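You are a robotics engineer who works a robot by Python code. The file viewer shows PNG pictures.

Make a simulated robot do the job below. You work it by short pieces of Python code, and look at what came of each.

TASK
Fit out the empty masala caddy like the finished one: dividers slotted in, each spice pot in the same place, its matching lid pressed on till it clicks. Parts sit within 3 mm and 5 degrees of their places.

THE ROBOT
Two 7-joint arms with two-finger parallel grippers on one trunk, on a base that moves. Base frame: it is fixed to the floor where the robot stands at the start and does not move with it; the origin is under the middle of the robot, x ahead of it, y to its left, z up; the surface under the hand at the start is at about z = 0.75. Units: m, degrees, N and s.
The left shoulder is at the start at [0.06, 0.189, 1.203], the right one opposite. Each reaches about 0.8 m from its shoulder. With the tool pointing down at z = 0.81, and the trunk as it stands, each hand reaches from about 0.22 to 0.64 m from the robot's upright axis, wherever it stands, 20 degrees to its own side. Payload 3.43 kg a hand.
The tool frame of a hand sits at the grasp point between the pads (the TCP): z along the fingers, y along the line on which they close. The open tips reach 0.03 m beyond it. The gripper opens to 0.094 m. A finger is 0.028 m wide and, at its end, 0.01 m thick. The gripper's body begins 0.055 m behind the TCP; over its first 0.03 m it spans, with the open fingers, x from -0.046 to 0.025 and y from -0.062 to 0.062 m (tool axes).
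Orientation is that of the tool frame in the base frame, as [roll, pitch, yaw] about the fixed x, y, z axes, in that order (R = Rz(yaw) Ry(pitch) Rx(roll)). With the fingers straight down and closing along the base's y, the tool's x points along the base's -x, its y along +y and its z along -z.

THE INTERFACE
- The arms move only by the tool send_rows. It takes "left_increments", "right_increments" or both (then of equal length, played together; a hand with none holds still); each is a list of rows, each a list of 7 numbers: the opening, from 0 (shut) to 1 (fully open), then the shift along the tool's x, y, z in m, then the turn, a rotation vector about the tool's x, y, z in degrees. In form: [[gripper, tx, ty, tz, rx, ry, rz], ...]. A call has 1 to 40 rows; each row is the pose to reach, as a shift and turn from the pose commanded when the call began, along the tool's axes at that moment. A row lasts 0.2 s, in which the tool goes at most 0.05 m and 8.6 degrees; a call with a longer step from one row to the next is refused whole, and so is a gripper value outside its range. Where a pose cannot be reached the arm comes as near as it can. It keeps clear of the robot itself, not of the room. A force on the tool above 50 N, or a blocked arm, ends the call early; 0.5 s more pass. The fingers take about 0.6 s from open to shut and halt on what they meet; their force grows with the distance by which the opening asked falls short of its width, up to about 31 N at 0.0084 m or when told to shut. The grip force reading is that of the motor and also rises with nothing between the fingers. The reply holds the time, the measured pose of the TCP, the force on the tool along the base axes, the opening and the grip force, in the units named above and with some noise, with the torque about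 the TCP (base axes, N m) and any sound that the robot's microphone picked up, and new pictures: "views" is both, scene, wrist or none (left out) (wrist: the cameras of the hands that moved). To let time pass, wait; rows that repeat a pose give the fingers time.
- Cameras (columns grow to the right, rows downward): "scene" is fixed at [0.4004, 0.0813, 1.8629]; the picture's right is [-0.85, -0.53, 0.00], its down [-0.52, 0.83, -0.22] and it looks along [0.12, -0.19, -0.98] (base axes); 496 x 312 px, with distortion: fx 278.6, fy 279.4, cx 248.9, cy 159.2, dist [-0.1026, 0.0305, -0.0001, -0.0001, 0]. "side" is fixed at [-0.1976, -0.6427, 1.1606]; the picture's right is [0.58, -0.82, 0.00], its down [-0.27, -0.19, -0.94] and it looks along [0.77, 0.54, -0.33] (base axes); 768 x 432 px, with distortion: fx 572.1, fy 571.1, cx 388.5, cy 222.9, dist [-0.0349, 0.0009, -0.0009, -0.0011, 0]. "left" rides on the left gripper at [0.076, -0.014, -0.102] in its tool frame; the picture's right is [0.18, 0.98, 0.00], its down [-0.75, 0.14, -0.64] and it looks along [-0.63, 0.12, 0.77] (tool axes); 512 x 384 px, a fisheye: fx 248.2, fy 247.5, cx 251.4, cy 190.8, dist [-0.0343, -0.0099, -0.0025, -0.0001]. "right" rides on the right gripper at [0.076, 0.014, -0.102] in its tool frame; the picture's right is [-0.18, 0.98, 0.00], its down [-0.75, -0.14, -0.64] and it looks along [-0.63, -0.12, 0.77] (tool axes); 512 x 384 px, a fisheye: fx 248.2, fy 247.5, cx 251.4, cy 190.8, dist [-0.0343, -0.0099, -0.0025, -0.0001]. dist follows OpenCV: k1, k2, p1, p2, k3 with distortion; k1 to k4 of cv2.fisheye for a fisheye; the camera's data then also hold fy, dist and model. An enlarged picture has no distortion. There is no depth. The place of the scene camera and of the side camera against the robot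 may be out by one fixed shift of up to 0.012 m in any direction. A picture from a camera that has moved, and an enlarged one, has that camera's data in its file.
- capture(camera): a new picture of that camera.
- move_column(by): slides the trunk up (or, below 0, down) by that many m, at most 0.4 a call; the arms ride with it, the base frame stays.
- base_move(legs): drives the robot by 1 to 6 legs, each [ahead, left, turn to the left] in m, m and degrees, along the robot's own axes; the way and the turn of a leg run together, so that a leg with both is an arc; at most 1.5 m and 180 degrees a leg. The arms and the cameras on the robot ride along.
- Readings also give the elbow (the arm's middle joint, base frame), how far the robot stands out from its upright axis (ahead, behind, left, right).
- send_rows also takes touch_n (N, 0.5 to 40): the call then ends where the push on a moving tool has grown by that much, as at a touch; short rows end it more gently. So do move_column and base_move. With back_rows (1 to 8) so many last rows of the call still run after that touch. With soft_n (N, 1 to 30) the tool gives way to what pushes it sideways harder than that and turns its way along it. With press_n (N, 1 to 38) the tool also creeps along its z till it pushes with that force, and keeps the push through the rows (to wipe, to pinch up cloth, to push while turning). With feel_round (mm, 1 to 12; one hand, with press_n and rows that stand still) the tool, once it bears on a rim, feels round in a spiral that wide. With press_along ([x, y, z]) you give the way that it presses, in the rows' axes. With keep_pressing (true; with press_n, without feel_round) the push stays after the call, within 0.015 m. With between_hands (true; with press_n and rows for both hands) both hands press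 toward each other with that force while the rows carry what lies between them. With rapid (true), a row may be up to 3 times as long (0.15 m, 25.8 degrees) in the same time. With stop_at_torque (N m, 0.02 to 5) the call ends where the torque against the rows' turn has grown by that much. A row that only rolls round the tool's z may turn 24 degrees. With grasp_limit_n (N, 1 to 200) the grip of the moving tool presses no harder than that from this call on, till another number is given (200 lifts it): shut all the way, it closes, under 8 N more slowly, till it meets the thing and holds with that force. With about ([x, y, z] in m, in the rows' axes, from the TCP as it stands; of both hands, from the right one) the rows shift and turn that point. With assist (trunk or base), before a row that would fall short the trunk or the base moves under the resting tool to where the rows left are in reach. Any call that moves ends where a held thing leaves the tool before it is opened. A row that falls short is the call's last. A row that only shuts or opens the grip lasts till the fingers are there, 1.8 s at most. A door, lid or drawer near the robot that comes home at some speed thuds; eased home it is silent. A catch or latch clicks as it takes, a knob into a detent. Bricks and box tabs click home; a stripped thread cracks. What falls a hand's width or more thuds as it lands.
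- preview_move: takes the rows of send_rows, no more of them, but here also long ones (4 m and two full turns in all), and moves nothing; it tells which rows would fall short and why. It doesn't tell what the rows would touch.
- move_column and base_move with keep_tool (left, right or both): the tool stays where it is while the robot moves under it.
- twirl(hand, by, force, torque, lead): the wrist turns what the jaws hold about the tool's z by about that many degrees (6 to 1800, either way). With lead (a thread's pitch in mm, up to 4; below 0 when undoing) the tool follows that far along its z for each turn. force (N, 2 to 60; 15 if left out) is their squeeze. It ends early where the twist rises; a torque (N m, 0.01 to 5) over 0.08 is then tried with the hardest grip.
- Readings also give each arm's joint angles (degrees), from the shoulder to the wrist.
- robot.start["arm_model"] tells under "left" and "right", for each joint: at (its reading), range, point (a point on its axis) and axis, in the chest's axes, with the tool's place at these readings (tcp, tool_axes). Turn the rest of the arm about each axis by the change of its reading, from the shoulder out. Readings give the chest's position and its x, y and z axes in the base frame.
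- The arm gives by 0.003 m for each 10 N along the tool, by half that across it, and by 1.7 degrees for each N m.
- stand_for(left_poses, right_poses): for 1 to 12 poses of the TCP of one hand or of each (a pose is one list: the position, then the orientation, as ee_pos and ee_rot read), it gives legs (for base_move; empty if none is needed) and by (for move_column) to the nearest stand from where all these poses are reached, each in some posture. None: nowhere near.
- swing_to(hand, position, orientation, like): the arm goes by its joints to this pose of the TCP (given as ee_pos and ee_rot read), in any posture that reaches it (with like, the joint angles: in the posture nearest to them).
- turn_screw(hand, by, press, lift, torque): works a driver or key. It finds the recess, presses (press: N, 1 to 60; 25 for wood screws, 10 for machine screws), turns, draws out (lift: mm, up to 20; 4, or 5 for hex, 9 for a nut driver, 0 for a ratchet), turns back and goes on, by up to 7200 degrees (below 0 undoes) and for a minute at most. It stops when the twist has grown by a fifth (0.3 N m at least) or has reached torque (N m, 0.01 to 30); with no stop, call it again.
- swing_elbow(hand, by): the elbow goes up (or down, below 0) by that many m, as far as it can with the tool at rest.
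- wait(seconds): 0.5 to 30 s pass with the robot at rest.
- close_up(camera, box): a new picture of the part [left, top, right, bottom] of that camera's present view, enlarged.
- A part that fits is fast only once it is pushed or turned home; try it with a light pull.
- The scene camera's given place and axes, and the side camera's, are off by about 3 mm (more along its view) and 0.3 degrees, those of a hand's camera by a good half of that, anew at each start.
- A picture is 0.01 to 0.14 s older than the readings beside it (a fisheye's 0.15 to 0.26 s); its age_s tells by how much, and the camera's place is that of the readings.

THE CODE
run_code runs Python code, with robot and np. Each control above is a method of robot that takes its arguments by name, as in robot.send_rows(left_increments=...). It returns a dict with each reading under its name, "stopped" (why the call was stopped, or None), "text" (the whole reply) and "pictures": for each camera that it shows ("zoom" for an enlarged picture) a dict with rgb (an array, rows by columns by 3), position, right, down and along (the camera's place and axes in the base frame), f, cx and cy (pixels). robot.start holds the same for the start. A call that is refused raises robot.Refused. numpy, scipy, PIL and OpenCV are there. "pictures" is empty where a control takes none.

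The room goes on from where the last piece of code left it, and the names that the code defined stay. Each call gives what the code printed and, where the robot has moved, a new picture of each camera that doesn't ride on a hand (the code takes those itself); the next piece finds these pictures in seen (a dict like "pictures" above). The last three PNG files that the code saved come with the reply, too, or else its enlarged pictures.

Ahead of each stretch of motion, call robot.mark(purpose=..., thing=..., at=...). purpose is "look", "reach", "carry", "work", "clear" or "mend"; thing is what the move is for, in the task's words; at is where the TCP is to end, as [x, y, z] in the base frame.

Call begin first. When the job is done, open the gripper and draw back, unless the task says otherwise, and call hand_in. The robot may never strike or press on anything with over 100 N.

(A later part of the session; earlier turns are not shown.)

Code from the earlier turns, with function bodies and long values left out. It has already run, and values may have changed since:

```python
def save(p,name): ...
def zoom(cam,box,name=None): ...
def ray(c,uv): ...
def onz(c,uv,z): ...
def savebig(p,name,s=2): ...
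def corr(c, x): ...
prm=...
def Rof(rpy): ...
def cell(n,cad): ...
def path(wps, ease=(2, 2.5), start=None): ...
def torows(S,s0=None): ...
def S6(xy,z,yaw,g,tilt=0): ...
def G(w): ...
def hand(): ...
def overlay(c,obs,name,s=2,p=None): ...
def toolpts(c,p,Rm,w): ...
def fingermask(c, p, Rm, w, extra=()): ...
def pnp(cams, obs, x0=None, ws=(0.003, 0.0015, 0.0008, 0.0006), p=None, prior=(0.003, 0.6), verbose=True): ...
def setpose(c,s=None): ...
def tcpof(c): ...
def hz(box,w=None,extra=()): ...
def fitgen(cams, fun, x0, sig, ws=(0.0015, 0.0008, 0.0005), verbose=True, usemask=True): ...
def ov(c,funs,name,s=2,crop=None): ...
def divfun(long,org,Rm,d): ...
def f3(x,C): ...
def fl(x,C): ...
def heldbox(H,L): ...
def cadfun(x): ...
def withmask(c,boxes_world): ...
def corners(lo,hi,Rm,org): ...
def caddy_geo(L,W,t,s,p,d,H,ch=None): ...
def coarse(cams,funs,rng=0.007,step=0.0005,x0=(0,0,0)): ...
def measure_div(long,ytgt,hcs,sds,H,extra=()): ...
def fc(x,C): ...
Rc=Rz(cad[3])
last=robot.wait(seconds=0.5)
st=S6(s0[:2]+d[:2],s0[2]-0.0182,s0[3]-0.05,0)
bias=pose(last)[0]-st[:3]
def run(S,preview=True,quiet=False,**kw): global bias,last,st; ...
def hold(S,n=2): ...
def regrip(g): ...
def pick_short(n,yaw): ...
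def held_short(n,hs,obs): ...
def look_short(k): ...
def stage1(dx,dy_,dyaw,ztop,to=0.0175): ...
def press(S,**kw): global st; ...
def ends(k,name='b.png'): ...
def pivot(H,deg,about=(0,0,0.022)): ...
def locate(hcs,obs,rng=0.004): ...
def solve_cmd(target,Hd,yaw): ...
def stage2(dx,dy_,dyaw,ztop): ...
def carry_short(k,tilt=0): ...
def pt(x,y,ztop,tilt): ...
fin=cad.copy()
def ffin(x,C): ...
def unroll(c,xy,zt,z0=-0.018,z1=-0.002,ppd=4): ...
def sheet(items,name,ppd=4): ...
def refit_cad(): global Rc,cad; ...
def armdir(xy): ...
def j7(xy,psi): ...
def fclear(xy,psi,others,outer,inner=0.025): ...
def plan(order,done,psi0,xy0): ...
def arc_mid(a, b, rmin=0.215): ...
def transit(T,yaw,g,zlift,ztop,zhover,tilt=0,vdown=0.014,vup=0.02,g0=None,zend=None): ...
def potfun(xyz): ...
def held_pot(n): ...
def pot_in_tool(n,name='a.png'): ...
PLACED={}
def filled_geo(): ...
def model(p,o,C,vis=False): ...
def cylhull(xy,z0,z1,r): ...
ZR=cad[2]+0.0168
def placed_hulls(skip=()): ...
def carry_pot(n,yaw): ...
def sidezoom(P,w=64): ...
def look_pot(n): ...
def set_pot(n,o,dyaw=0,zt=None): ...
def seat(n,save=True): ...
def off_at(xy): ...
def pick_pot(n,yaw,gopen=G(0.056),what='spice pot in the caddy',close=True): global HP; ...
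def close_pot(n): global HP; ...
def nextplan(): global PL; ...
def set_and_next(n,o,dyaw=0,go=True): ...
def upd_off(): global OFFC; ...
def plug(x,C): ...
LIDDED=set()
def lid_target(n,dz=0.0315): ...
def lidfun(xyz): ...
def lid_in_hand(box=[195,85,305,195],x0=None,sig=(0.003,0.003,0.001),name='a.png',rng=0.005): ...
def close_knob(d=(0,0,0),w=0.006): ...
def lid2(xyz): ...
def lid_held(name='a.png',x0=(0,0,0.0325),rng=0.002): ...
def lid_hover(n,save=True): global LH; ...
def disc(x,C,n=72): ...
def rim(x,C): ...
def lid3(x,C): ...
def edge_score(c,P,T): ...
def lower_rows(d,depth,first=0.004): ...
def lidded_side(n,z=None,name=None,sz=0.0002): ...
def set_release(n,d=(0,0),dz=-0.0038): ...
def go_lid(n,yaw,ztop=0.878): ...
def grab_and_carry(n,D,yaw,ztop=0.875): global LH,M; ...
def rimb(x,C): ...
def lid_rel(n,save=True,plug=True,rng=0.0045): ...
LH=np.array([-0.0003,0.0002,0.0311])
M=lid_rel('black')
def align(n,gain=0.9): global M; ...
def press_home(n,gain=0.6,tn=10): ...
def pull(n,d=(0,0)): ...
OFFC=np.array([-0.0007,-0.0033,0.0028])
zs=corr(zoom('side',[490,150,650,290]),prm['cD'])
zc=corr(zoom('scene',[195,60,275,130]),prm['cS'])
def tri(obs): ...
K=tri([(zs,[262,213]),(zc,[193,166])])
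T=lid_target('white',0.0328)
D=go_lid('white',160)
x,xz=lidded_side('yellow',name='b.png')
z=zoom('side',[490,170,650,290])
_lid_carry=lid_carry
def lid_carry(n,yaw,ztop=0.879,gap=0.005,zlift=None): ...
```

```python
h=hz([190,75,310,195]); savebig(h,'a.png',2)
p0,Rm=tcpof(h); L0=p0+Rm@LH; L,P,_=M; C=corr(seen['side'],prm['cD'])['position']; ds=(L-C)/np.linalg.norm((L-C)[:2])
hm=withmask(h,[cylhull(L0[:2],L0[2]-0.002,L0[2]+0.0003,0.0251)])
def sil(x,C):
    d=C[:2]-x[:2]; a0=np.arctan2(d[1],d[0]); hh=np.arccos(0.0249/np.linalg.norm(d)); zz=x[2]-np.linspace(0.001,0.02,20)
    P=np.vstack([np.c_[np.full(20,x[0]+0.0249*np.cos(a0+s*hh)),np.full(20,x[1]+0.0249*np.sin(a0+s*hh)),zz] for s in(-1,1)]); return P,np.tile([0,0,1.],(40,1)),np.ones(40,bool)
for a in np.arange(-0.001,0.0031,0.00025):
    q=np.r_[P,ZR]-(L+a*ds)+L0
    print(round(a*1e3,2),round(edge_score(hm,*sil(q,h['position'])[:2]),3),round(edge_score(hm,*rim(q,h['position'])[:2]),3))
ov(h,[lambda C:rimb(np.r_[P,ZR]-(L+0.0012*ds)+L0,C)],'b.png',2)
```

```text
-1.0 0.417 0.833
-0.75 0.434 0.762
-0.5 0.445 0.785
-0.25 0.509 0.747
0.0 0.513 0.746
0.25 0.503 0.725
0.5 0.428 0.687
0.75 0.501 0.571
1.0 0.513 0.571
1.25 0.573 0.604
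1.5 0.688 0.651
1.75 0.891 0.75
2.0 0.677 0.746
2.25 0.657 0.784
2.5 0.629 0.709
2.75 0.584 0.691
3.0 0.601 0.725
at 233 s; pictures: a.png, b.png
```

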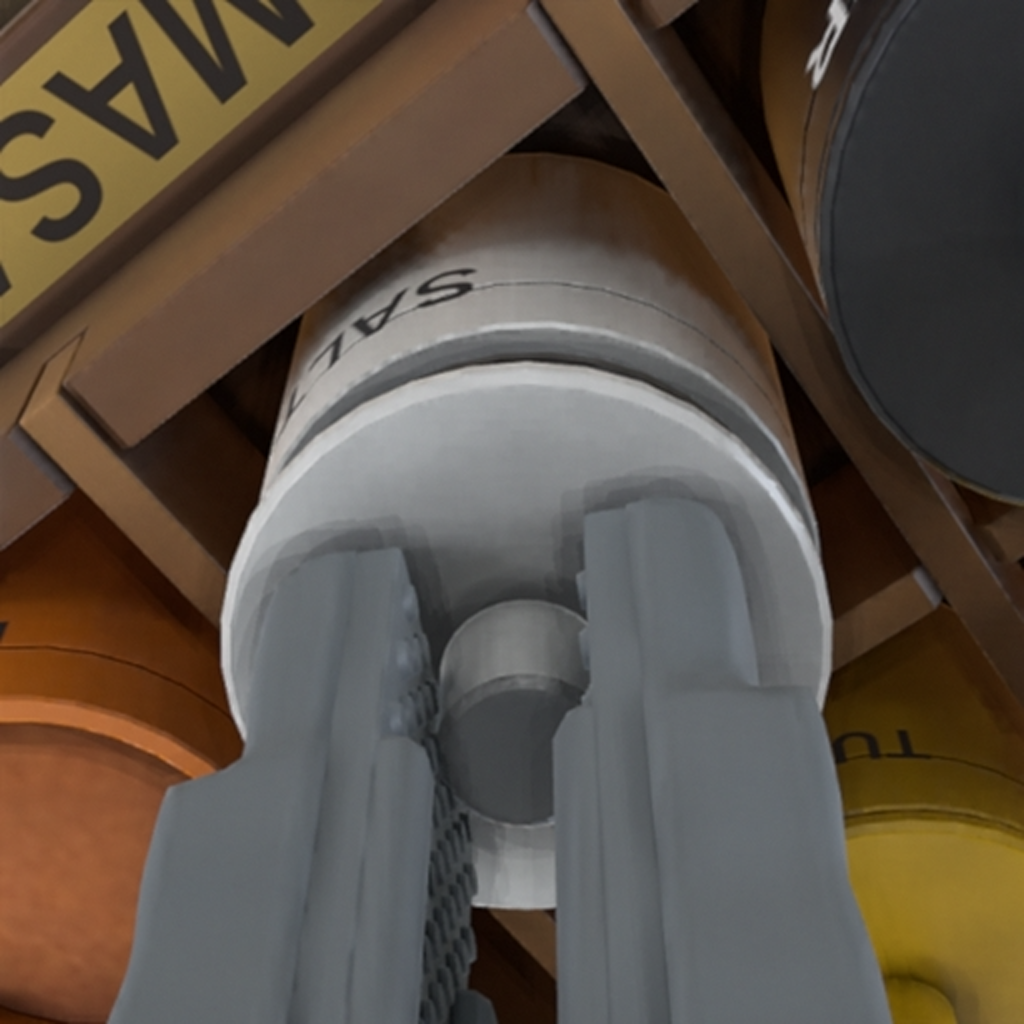

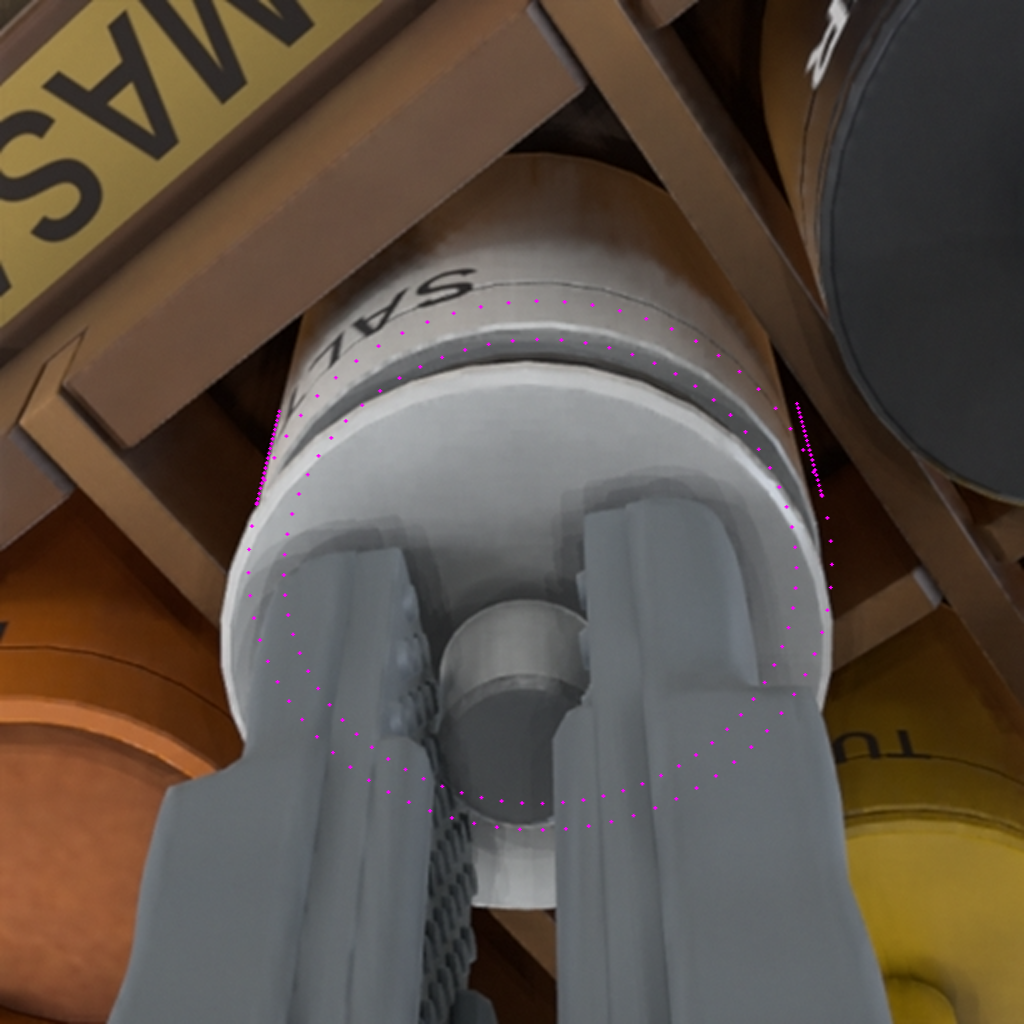

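```python
robot.wait(seconds=0.5)
M=lid_rel('white')
```

```text
n [86, 79, 75] med 0.056 LH [ 0.34  0.34 32.59] lid-pot mm [-0.23 -0.27 11.44] pot-cell [ 0.45 -0.47] model-cmd [-0.82 -3.73  1.04]
at 233 s; pictures: scene, side, a.png, b.png
```

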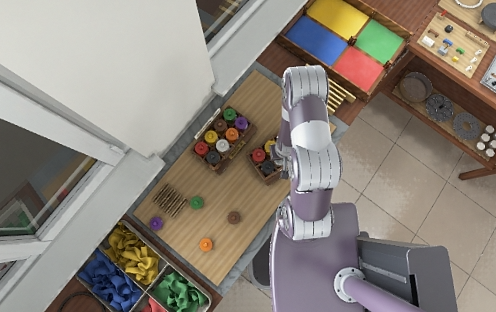

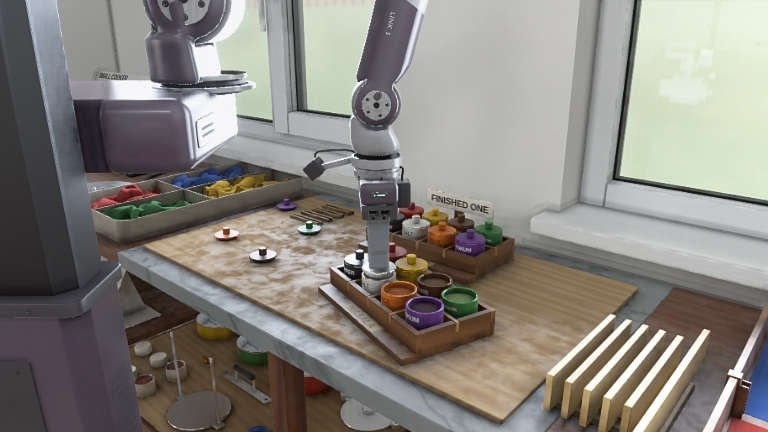

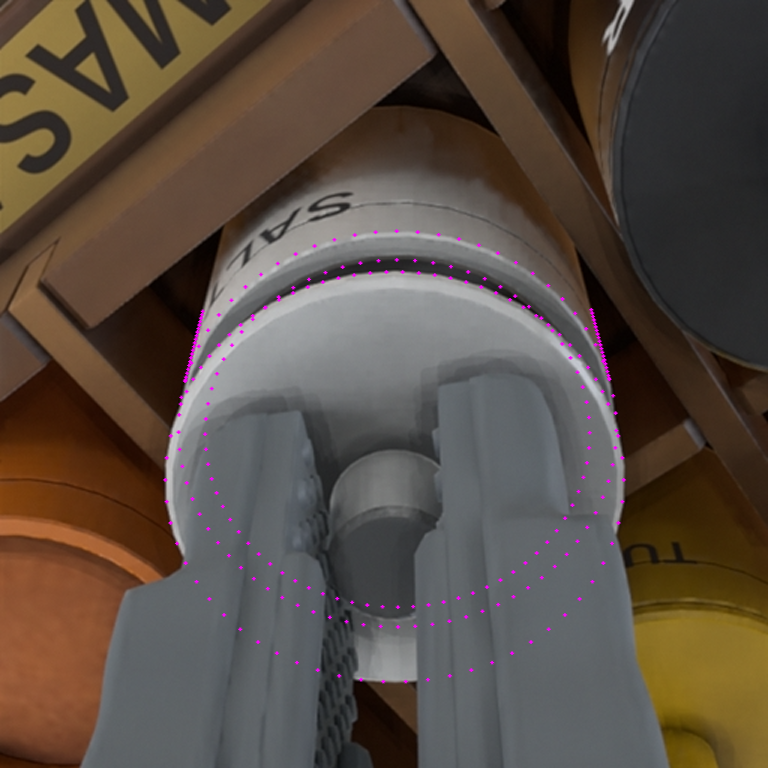

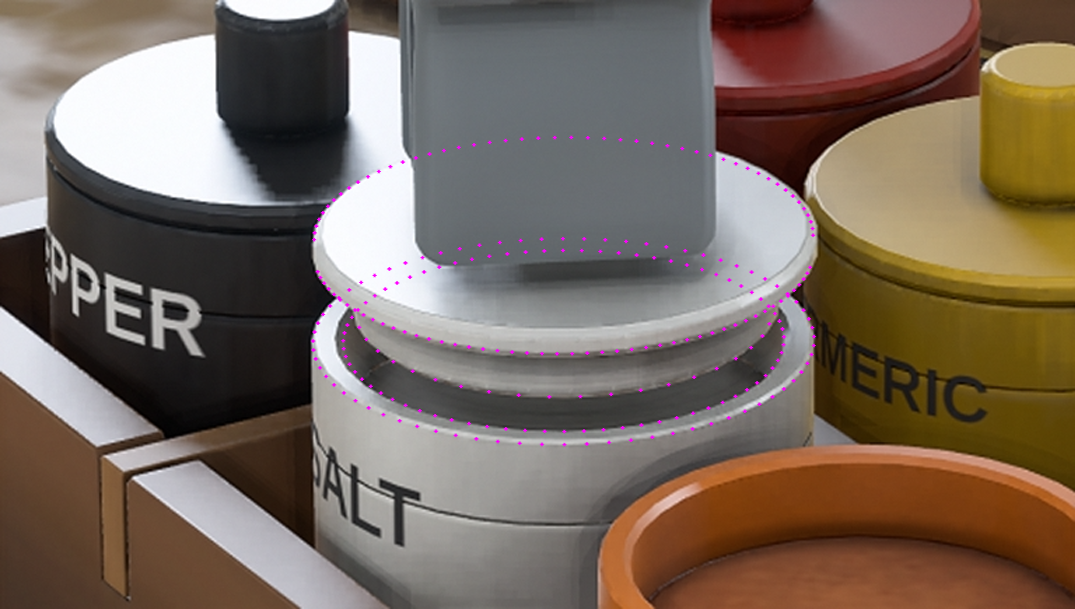

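```python
ok=press_home('white',gain=0.0)
x,xz=lidded_side('white',name='a.png')
if ok: x2,_=pull('white')
```

```text
rows 9 t 235.3 cmd [  0.4208  -0.1854   0.8455 130.       0.       0.0638] err mm [-1.3 -2.3  3.9] deg [-0.31 -0.26  0.1 ] F [-0.8, -1.1, 2.6] open 0.0124 gf 23.4 j [88.0, 39.3, 34.7, 121.5, -0.3, -16.0, -2.2] chest z 1.193
  >> ['heard: snap', "stopped in row 8 (right hand): the force on the tool changed by as much as was asked; the commanded pose now lies on the row's line, as far along as the tool got"]
expected travel 8.4 travel 11.0 torque [0.0, 0.03, -0.01]
white free [-0.87 -1.05  0.53] on z: from cell (caddy axes) [ 0.5  -0.66]
rows 2 t 236.1 cmd [  0.4208  -0.1854   0.8495 130.       0.       0.0638] err mm [-1.6 -3.3  4.1] deg [-0.24 -0.33  0.1 ] F [-0.3, -1.5, -0.5] open 0.0124 gf 23.3 j [88.1, 38.7, 34.5, 121.9, -0.5, -15.6, -2.1] chest z 1.193
white free [-0.68 -1.77  0.5 ] on z: from cell (caddy axes) [ 0.93 -1.29]
at 236 s; pictures: scene, side, a.png, b.png
```

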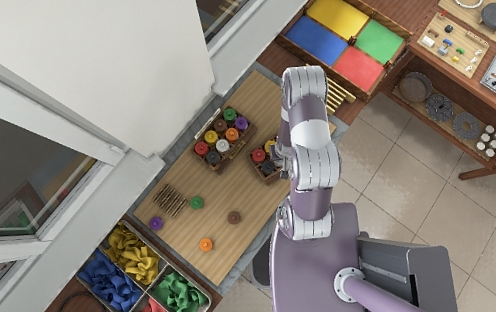

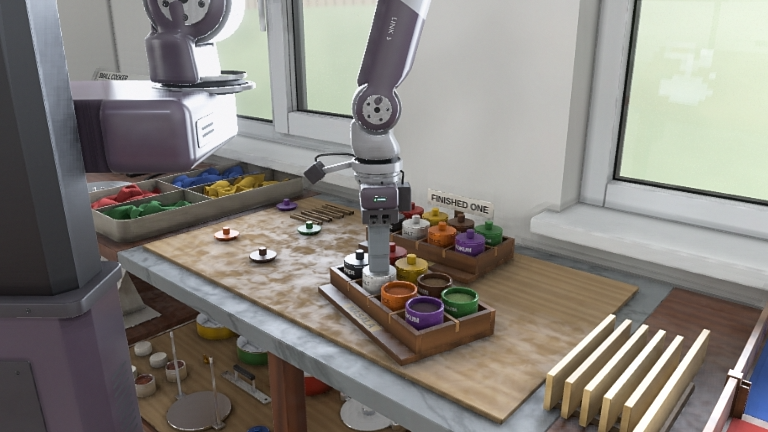

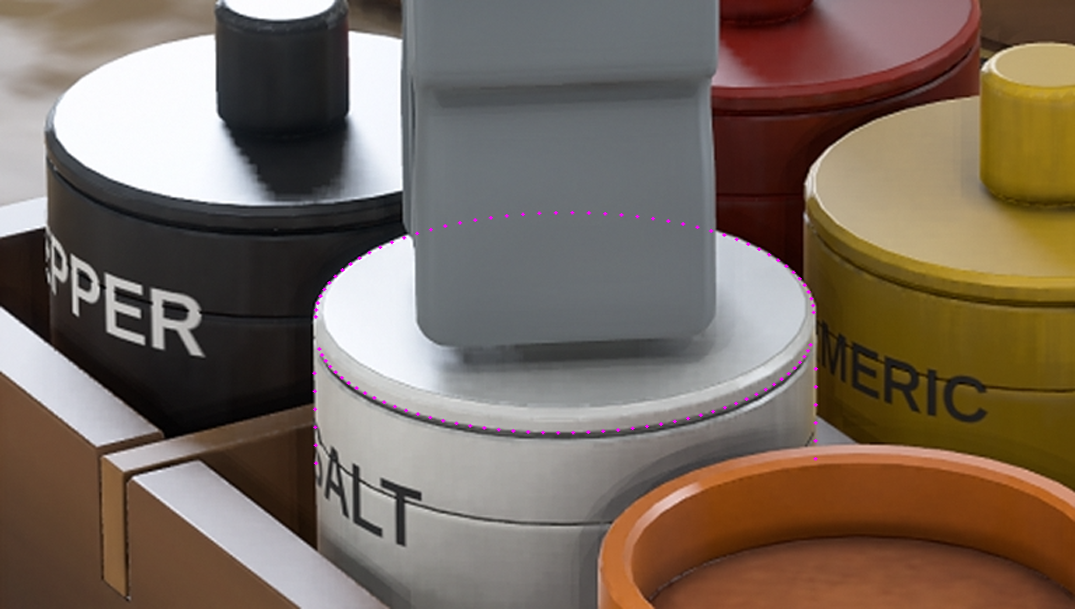

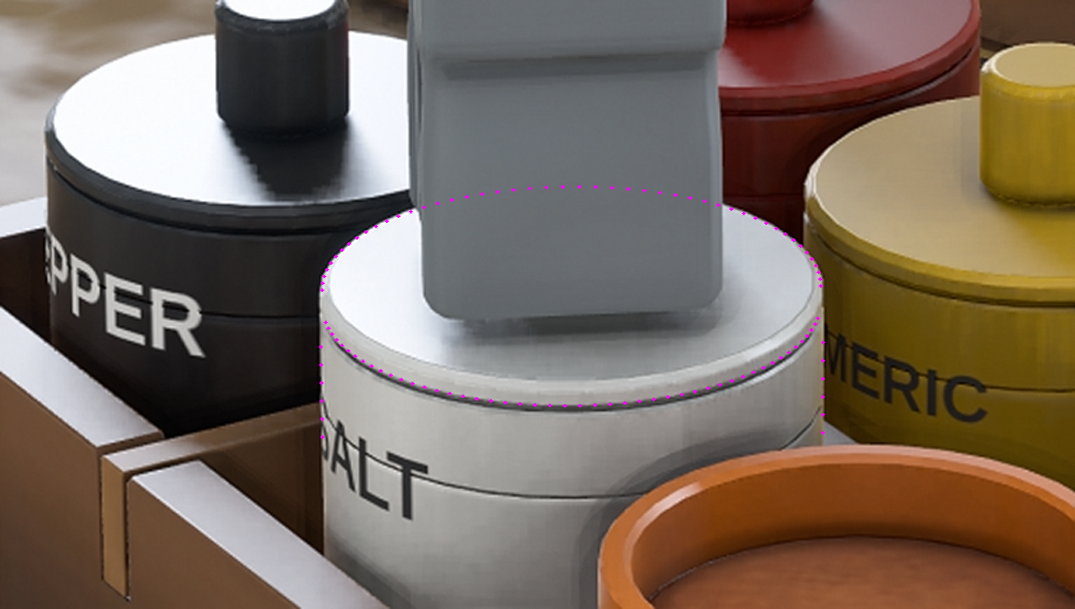

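```python
set_release('white',d=(Rc[:2,1]*0.0007-Rc[:2,0]*0.0004),dz=-0.0035)
D=go_lid('brown',130,ztop=0.876)
x,xz=lidded_side('white',name='b.png')
```

```text
rows 2 t 236.8 cmd [  0.4207  -0.1846   0.846  130.       0.       0.0638] err mm [-1.1 -2.8  5.6] deg [-0.24 -0.33  0.1 ] F [0.1, -0.3, 0.5] open 0.0124 gf 23.6 j [88.1, 39.2, 34.8, 121.6, -0.5, -16.1, -2.1] chest z 1.193
rows 1 t 237.3 cmd [  0.4207  -0.1846   0.846  130.       0.       0.3191] err mm [-2.3 -1.9  6.1] deg [-0.24 -0.33  0.1 ] F [0.1, 0.3, -0.1] open 0.0293 gf 0.1 j [88.0, 39.1, 34.9, 121.7, -0.4, -16.1, -2.1] chest z 1.1931
rows 15 t 240.8 cmd [  0.4542   0.0998   0.7957 130.       0.       0.3191] err mm [-1.2 -2.2  5.7] deg [-0.23 -0.19  0.  ] F [0.2, -0.5, 0.5] open 0.0293 gf 0.0 j [3.6, 47.3, 42.0, 114.0, 0.4, -23.4, 81.6] chest z 1.1933
fit n 65 med 0.039
lid in tool [ 0.35 -0.6  34.22]
white free [-1.3  -1.01  0.78] on z: from cell (caddy axes) [ 0.38 -0.3 ]
at 241 s; pictures: scene, side, a.png, b.png
```

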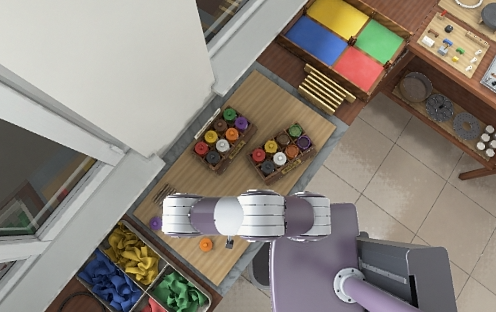

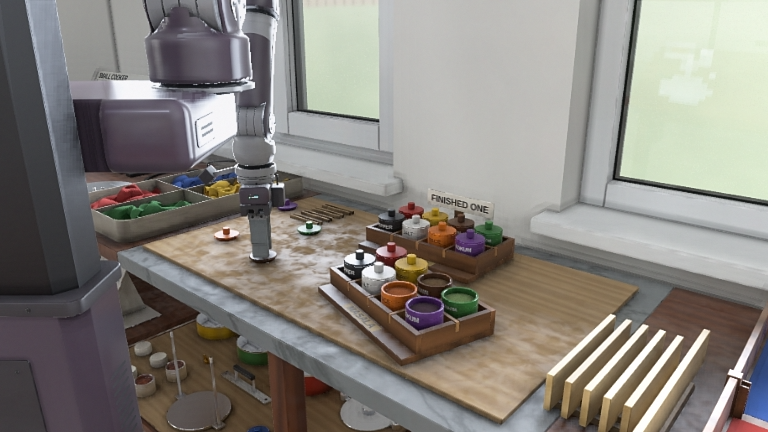

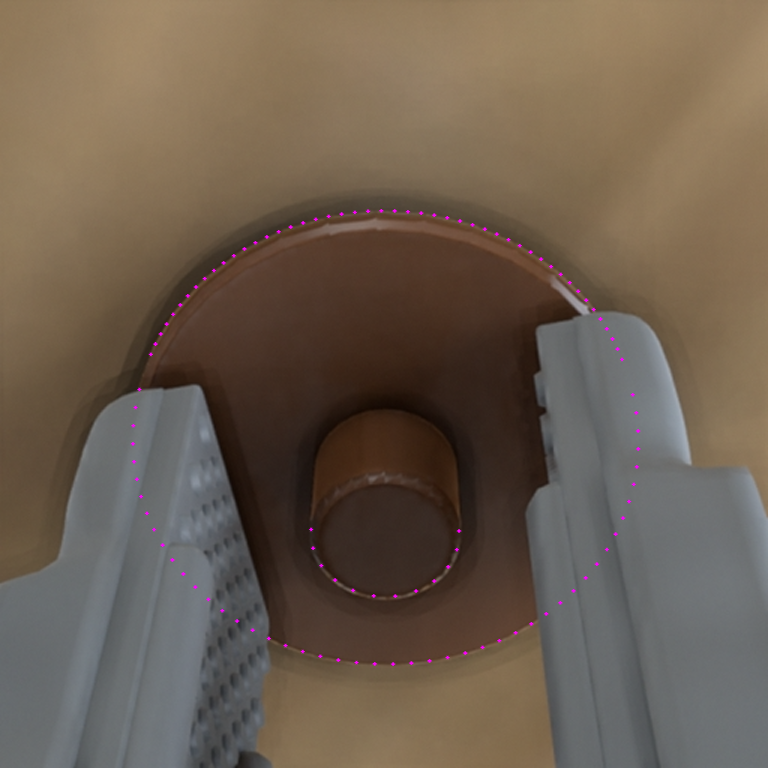

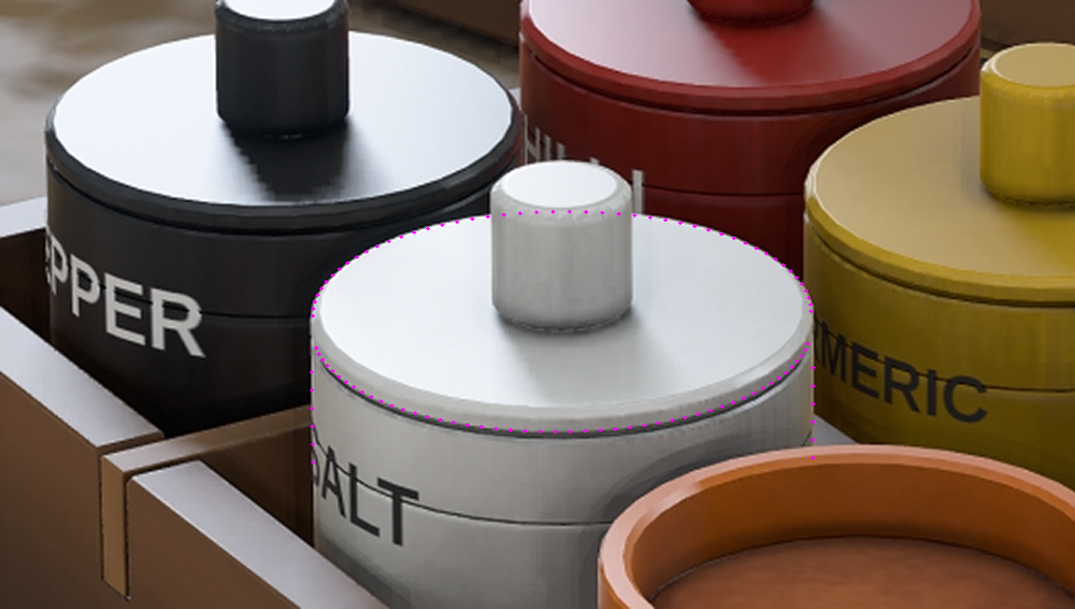

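```python
PLACED['white']=xz[:2]
def grab_and_carry(n,D,yaw,ztop=0.88):
    global LH,M
    d=np.r_[D[:2]*(np.linalg.norm(D[:2])>0.0015),D[2]+0.0318]
    robot.mark(purpose='reach',thing=n+' lid',at=[float(v) for v in st[:3]+d])
    close_knob(d)
    LH=lid_held(name='c.png',x0=(0,0,0.032)); print('LH',LH)
    assert 0.011<last['right_opening']<0.0145 and last['right_grip_force']>15 and abs(LH[0])<0.003 and abs(LH[1])<0.001 and abs(LH[2]-0.032)<0.002
    OFFC[2]=bias[2]-0.0014
    T,S=lid_carry(n,yaw,ztop=ztop)
    robot.mark(purpose='carry',thing=n+' lid',at=[float(v) for v in T])
    run(hold(S,3))
    M=lid_rel(n)
grab_and_carry('brown',D,128,ztop=0.881)
```

```text
rows 3 t 242.1 cmd [  0.4542   0.0998   0.7933 130.       0.       0.0638] err mm [-2.6 -3.3  5. ] deg [-0.37 -0.18 -0.  ] F [0.7, -1.3, 1.4] open 0.0124 gf 22.8 j [3.6, 47.8, 42.1, 113.5, 0.6, -23.5, 81.4] chest z 1.1934
fit n 66 med 0.082
LH [ 0.0002 -0.      0.0316]
least clearance mm 7.9
rows 19 t 246.9 cmd [  0.4513  -0.2631   0.8543 128.       0.       0.0638] err mm [-0.5 -3.9  5.2] deg [-0.24 -0.19  0.3 ] F [0.5, -0.5, 0.5] open 0.0124 gf 23.2 j [92.4, 44.6, 22.5, 113.0, -9.9, -0.4, 4.9] chest z 1.1926
n [90, 91, 85] med 0.088 LH [ 0.17 -0.01 31.59] lid-pot mm [ 0.68 -0.16 13.34] pot-cell [-0.02 -1.12] model-cmd [-0.61 -3.65  4.05]
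at 247 s; pictures: scene, side, c.png, a.png, b.png
```

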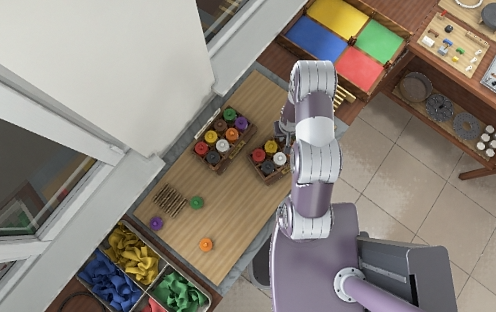

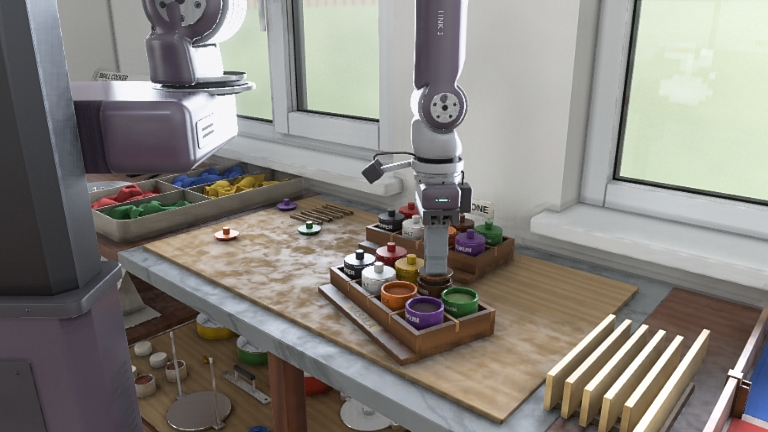

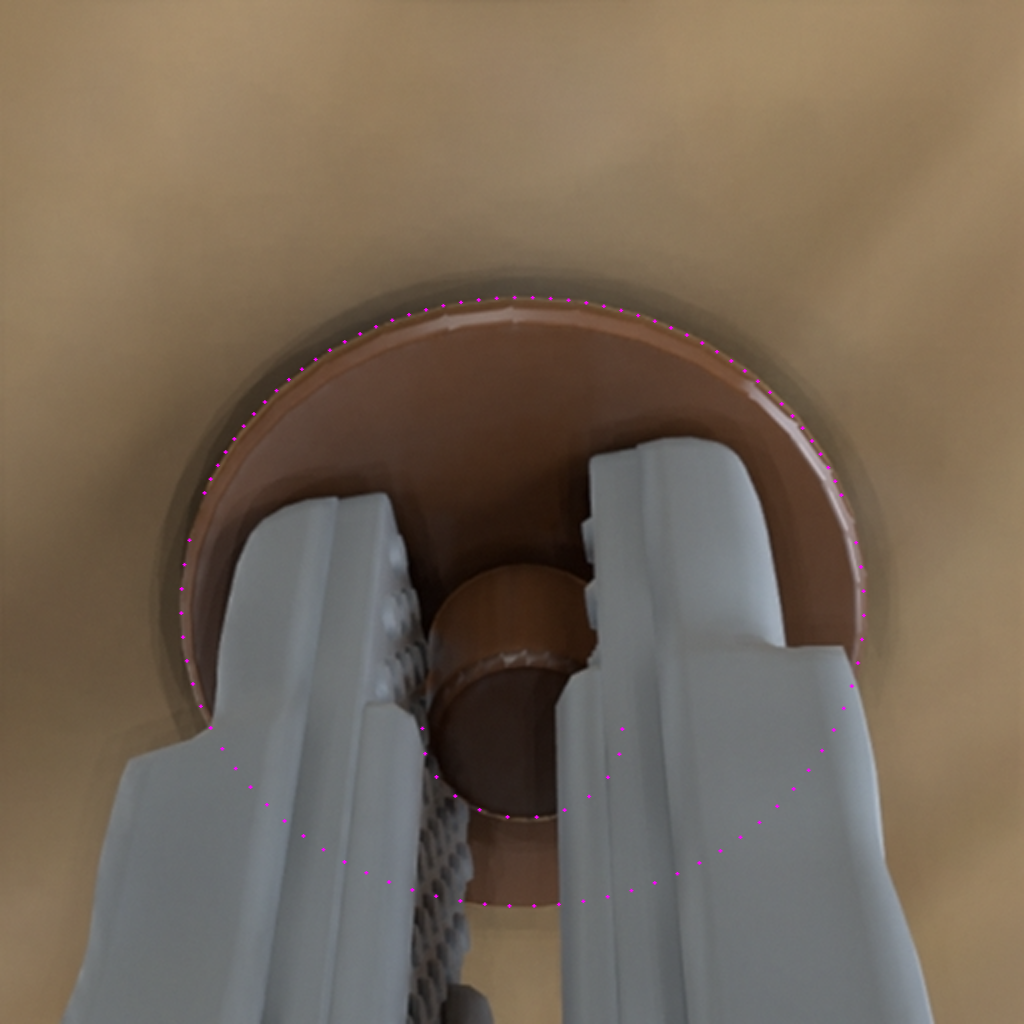

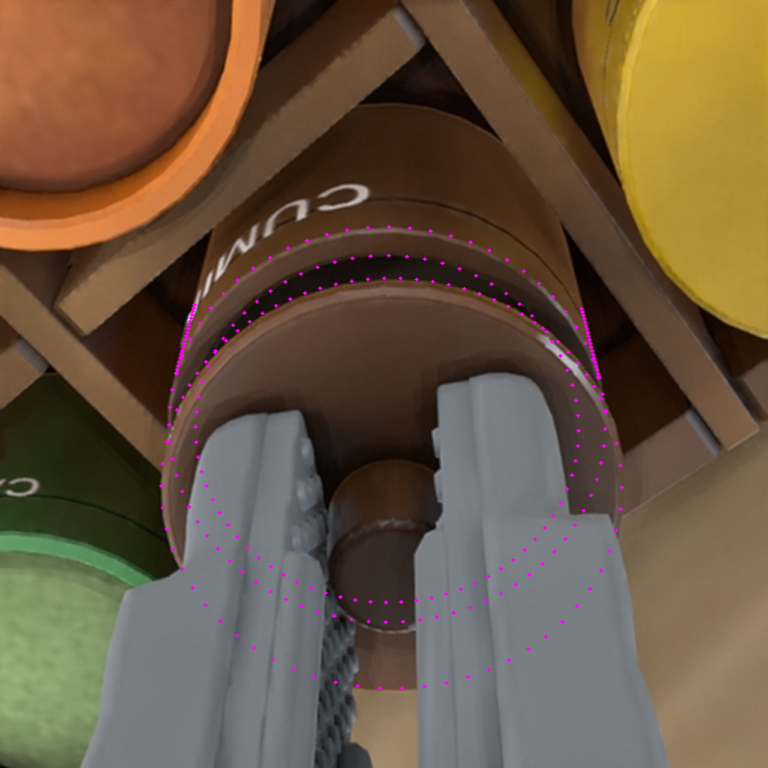

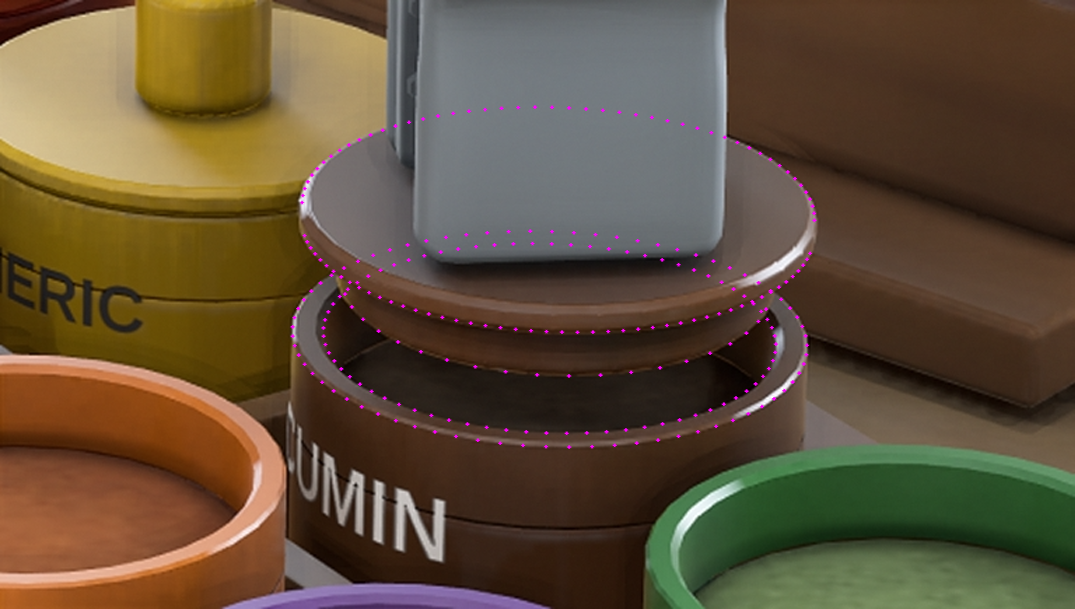

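```python
ok=press_home('brown',gain=0.6)
x,xz=lidded_side('brown',name='a.png')
if ok: x2,_=pull('brown')
```

```text
rows 10 t 249.4 cmd [  0.4509  -0.263    0.8437 128.       0.       0.0638] err mm [-3.  -2.5  5.2] deg [-0.1 -0.2  0.3] F [-0.7, 0.6, 2.9] open 0.0124 gf 23.1 j [92.5, 45.1, 25.1, 110.4, -13.8, -0.9, 8.6] chest z 1.192
  >> ['heard: snap', "stopped in row 10 (right hand): the force on the tool changed by as much as was asked; the commanded pose now lies on the row's line, as far along as the tool got"]
expected travel 10.3 travel 10.7 torque [-0.03, 0.0, 0.0]
brown free [-1.29 -0.11  0.41] on z: from cell (caddy axes) [-0.15 -0.6 ]
rows 2 t 250.0 cmd [  0.4509  -0.263    0.8477 128.       0.       0.0638] err mm [-1.  -1.9  4.6] deg [-0.1 -0.2  0.3] F [-0.1, -0.2, -1.1] open 0.0124 gf 23.2 j [92.4, 45.3, 23.7, 111.7, -14.2, -1.0, 9.1] chest z 1.1921
brown free [-1.1  -0.31  0.49] on z: from cell (caddy axes) [ 0.21 -0.56]
at 250 s; pictures: scene, side, a.png, b.png
```

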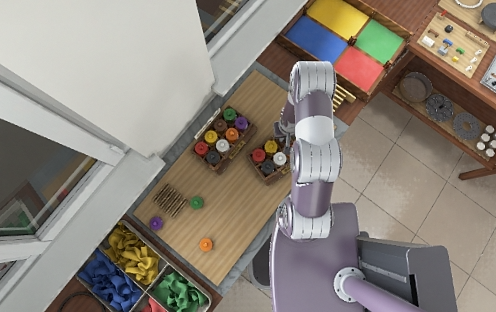

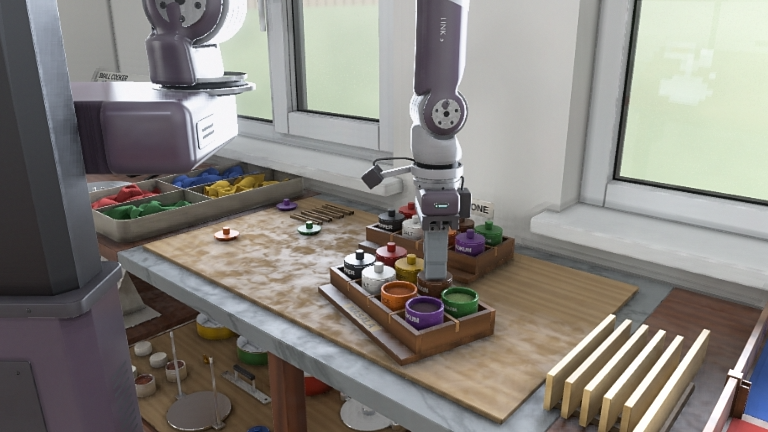

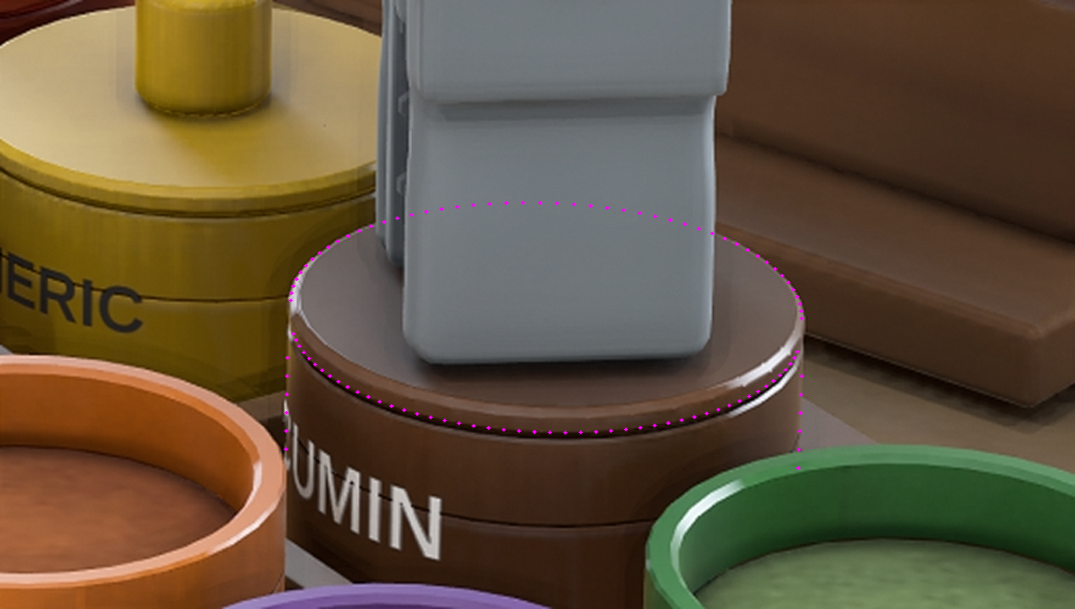

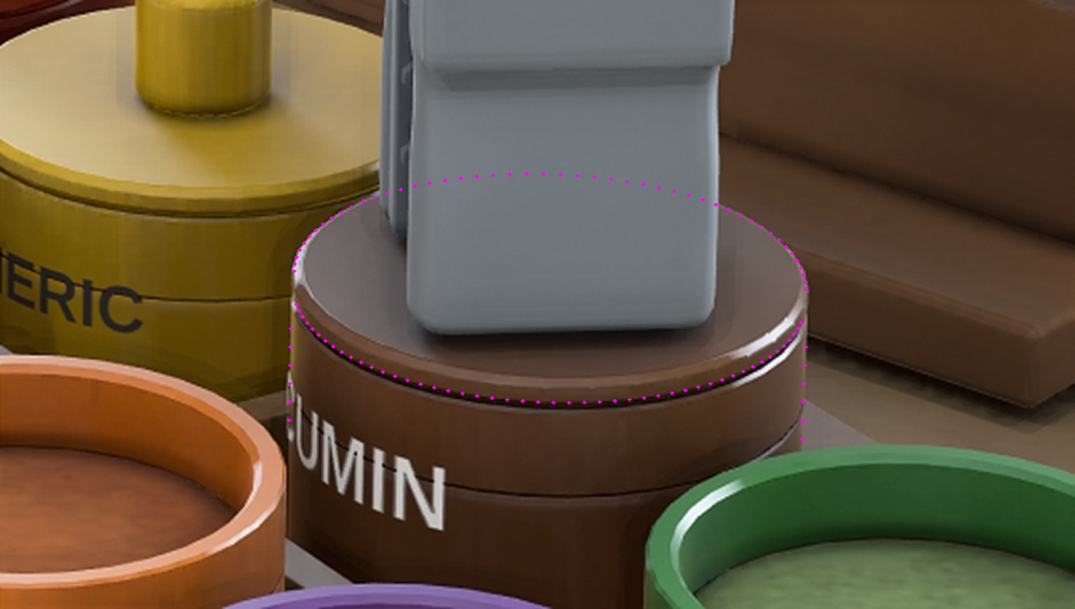

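```python
set_release('brown',dz=-0.0035)
OFFC[2]=bias[2]-0.001
D=go_lid('orange',132,ztop=0.876)
x,xz=lidded_side('brown',name='b.png')
```

```text
rows 2 t 250.7 cmd [  0.4509  -0.263    0.8442 128.       0.       0.0638] err mm [-2.7 -2.1  4.4] deg [-0.1 -0.2  0.3] F [-0.3, 0.3, 0.9] open 0.0124 gf 23.4 j [92.5, 45.0, 25.3, 110.5, -13.6, -1.0, 8.5] chest z 1.1922
rows 1 t 251.3 cmd [  0.4509  -0.263    0.8442 128.       0.       0.3191] err mm [-1.1 -2.1  2.9] deg [-0.1 -0.2  0.3] F [-0.2, -0.3, -0.2] open 0.0296 gf 0.5 j [92.4, 44.9, 25.5, 110.2, -13.5, -0.9, 8.5] chest z 1.1921
rows 20 t 256.2 cmd [  0.489    0.2414   0.7958 132.       0.       0.3191] err mm [-2.7 -1.8  1.7] deg [-0.07  0.07 -0.1 ] F [0.6, 0.1, 0.3] open 0.0295 gf 0.0 j [-14.9, 32.8, 66.8, 69.6, -0.5, 10.8, 99.1] chest z 1.1896
fit n 58 med 0.041
lid in tool [-0.81  0.03 31.06]
brown free [-2.    0.26  0.89] on z: from cell (caddy axes) [-0.33  0.32]
at 256 s; pictures: scene, side, a.png, b.png
```

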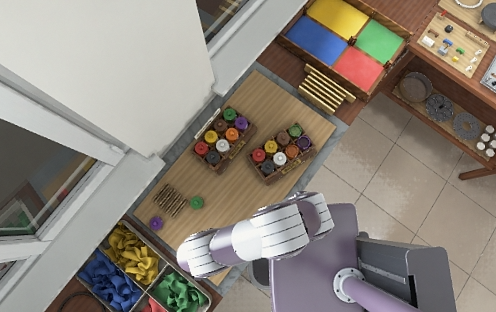

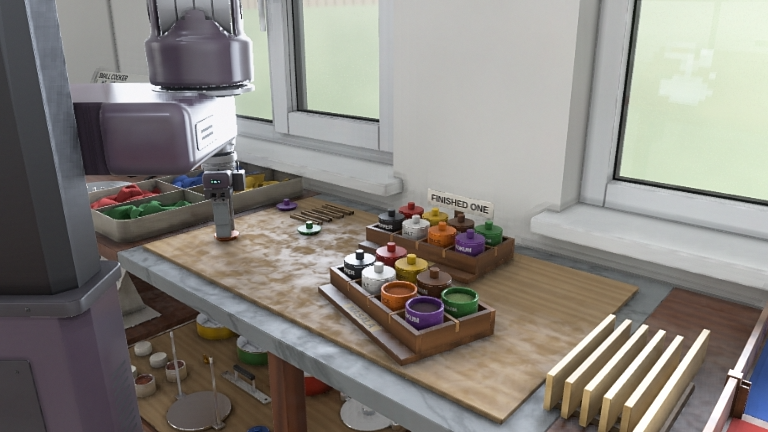

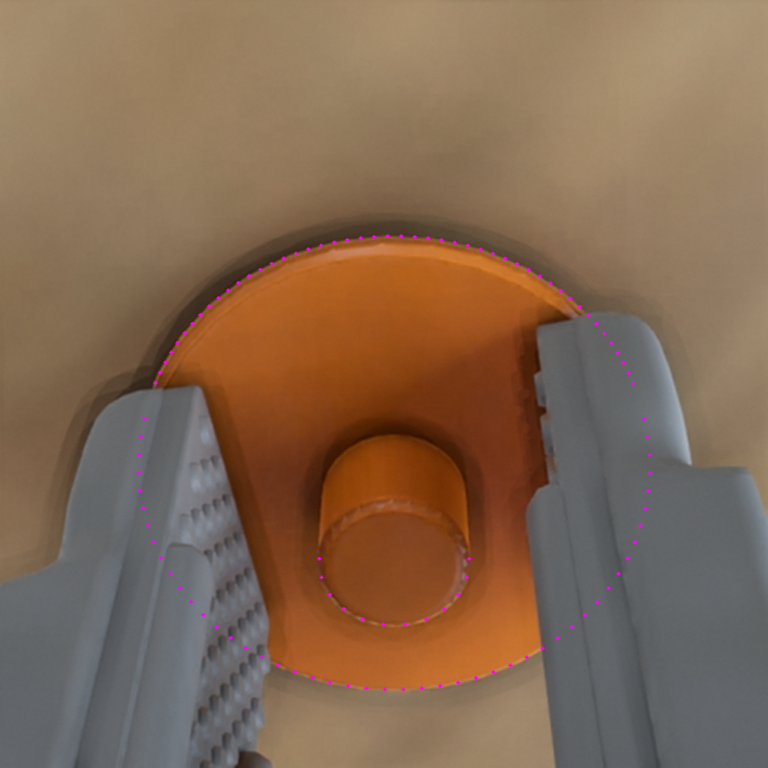

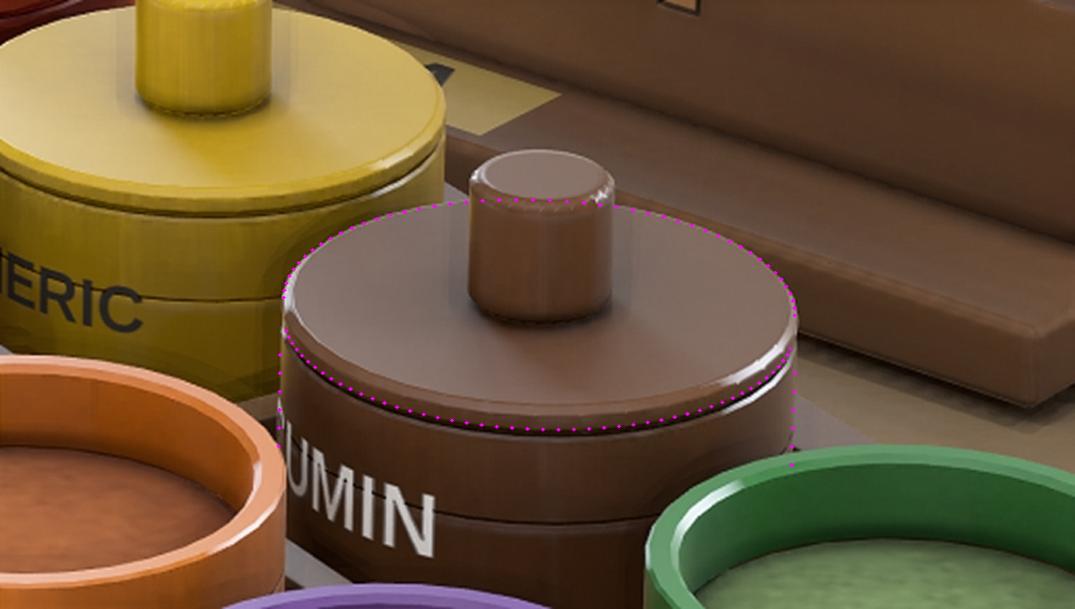

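```python
PLACED['brown']=xz[:2]
bias[2]=0.0042
grab_and_carry('orange',np.array([0,0,-0.0318]),128,ztop=0.882)
```

```text
rows 3 t 257.3 cmd [  0.489    0.2414   0.7958 132.       0.       0.0638] err mm [-2.7 -1.9  2. ] deg [-0.29 -0.13 -0.1 ] F [0.3, 0.6, -0.3] open 0.0125 gf 23.1 j [-15.1, 32.6, 66.8, 69.7, -1.7, 10.8, 100.4] chest z 1.1896
fit n 65 med 0.037
LH [0.0002 0.0003 0.0313]
least clearance mm 6.6
rows 22 t 262.4 cmd [  0.3966  -0.2383   0.8563 128.       0.       0.0638] err mm [-1.4 -2.6  4.2] deg [-0.1 -0.2  0.1] F [0.0, 0.3, -1.0] open 0.0125 gf 22.4 j [99.7, 22.9, 55.8, 101.8, -25.9, -0.7, 13.7] chest z 1.1922
n [92, 81, 84] med 0.108 LH [ 0.24  0.26 31.3 ] lid-pot mm [ 0.37 -0.59 13.87] pot-cell [-0.83  0.33] model-cmd [-0.58 -3.83  2.39]
at 262 s; pictures: scene, side, c.png, a.png, b.png
```

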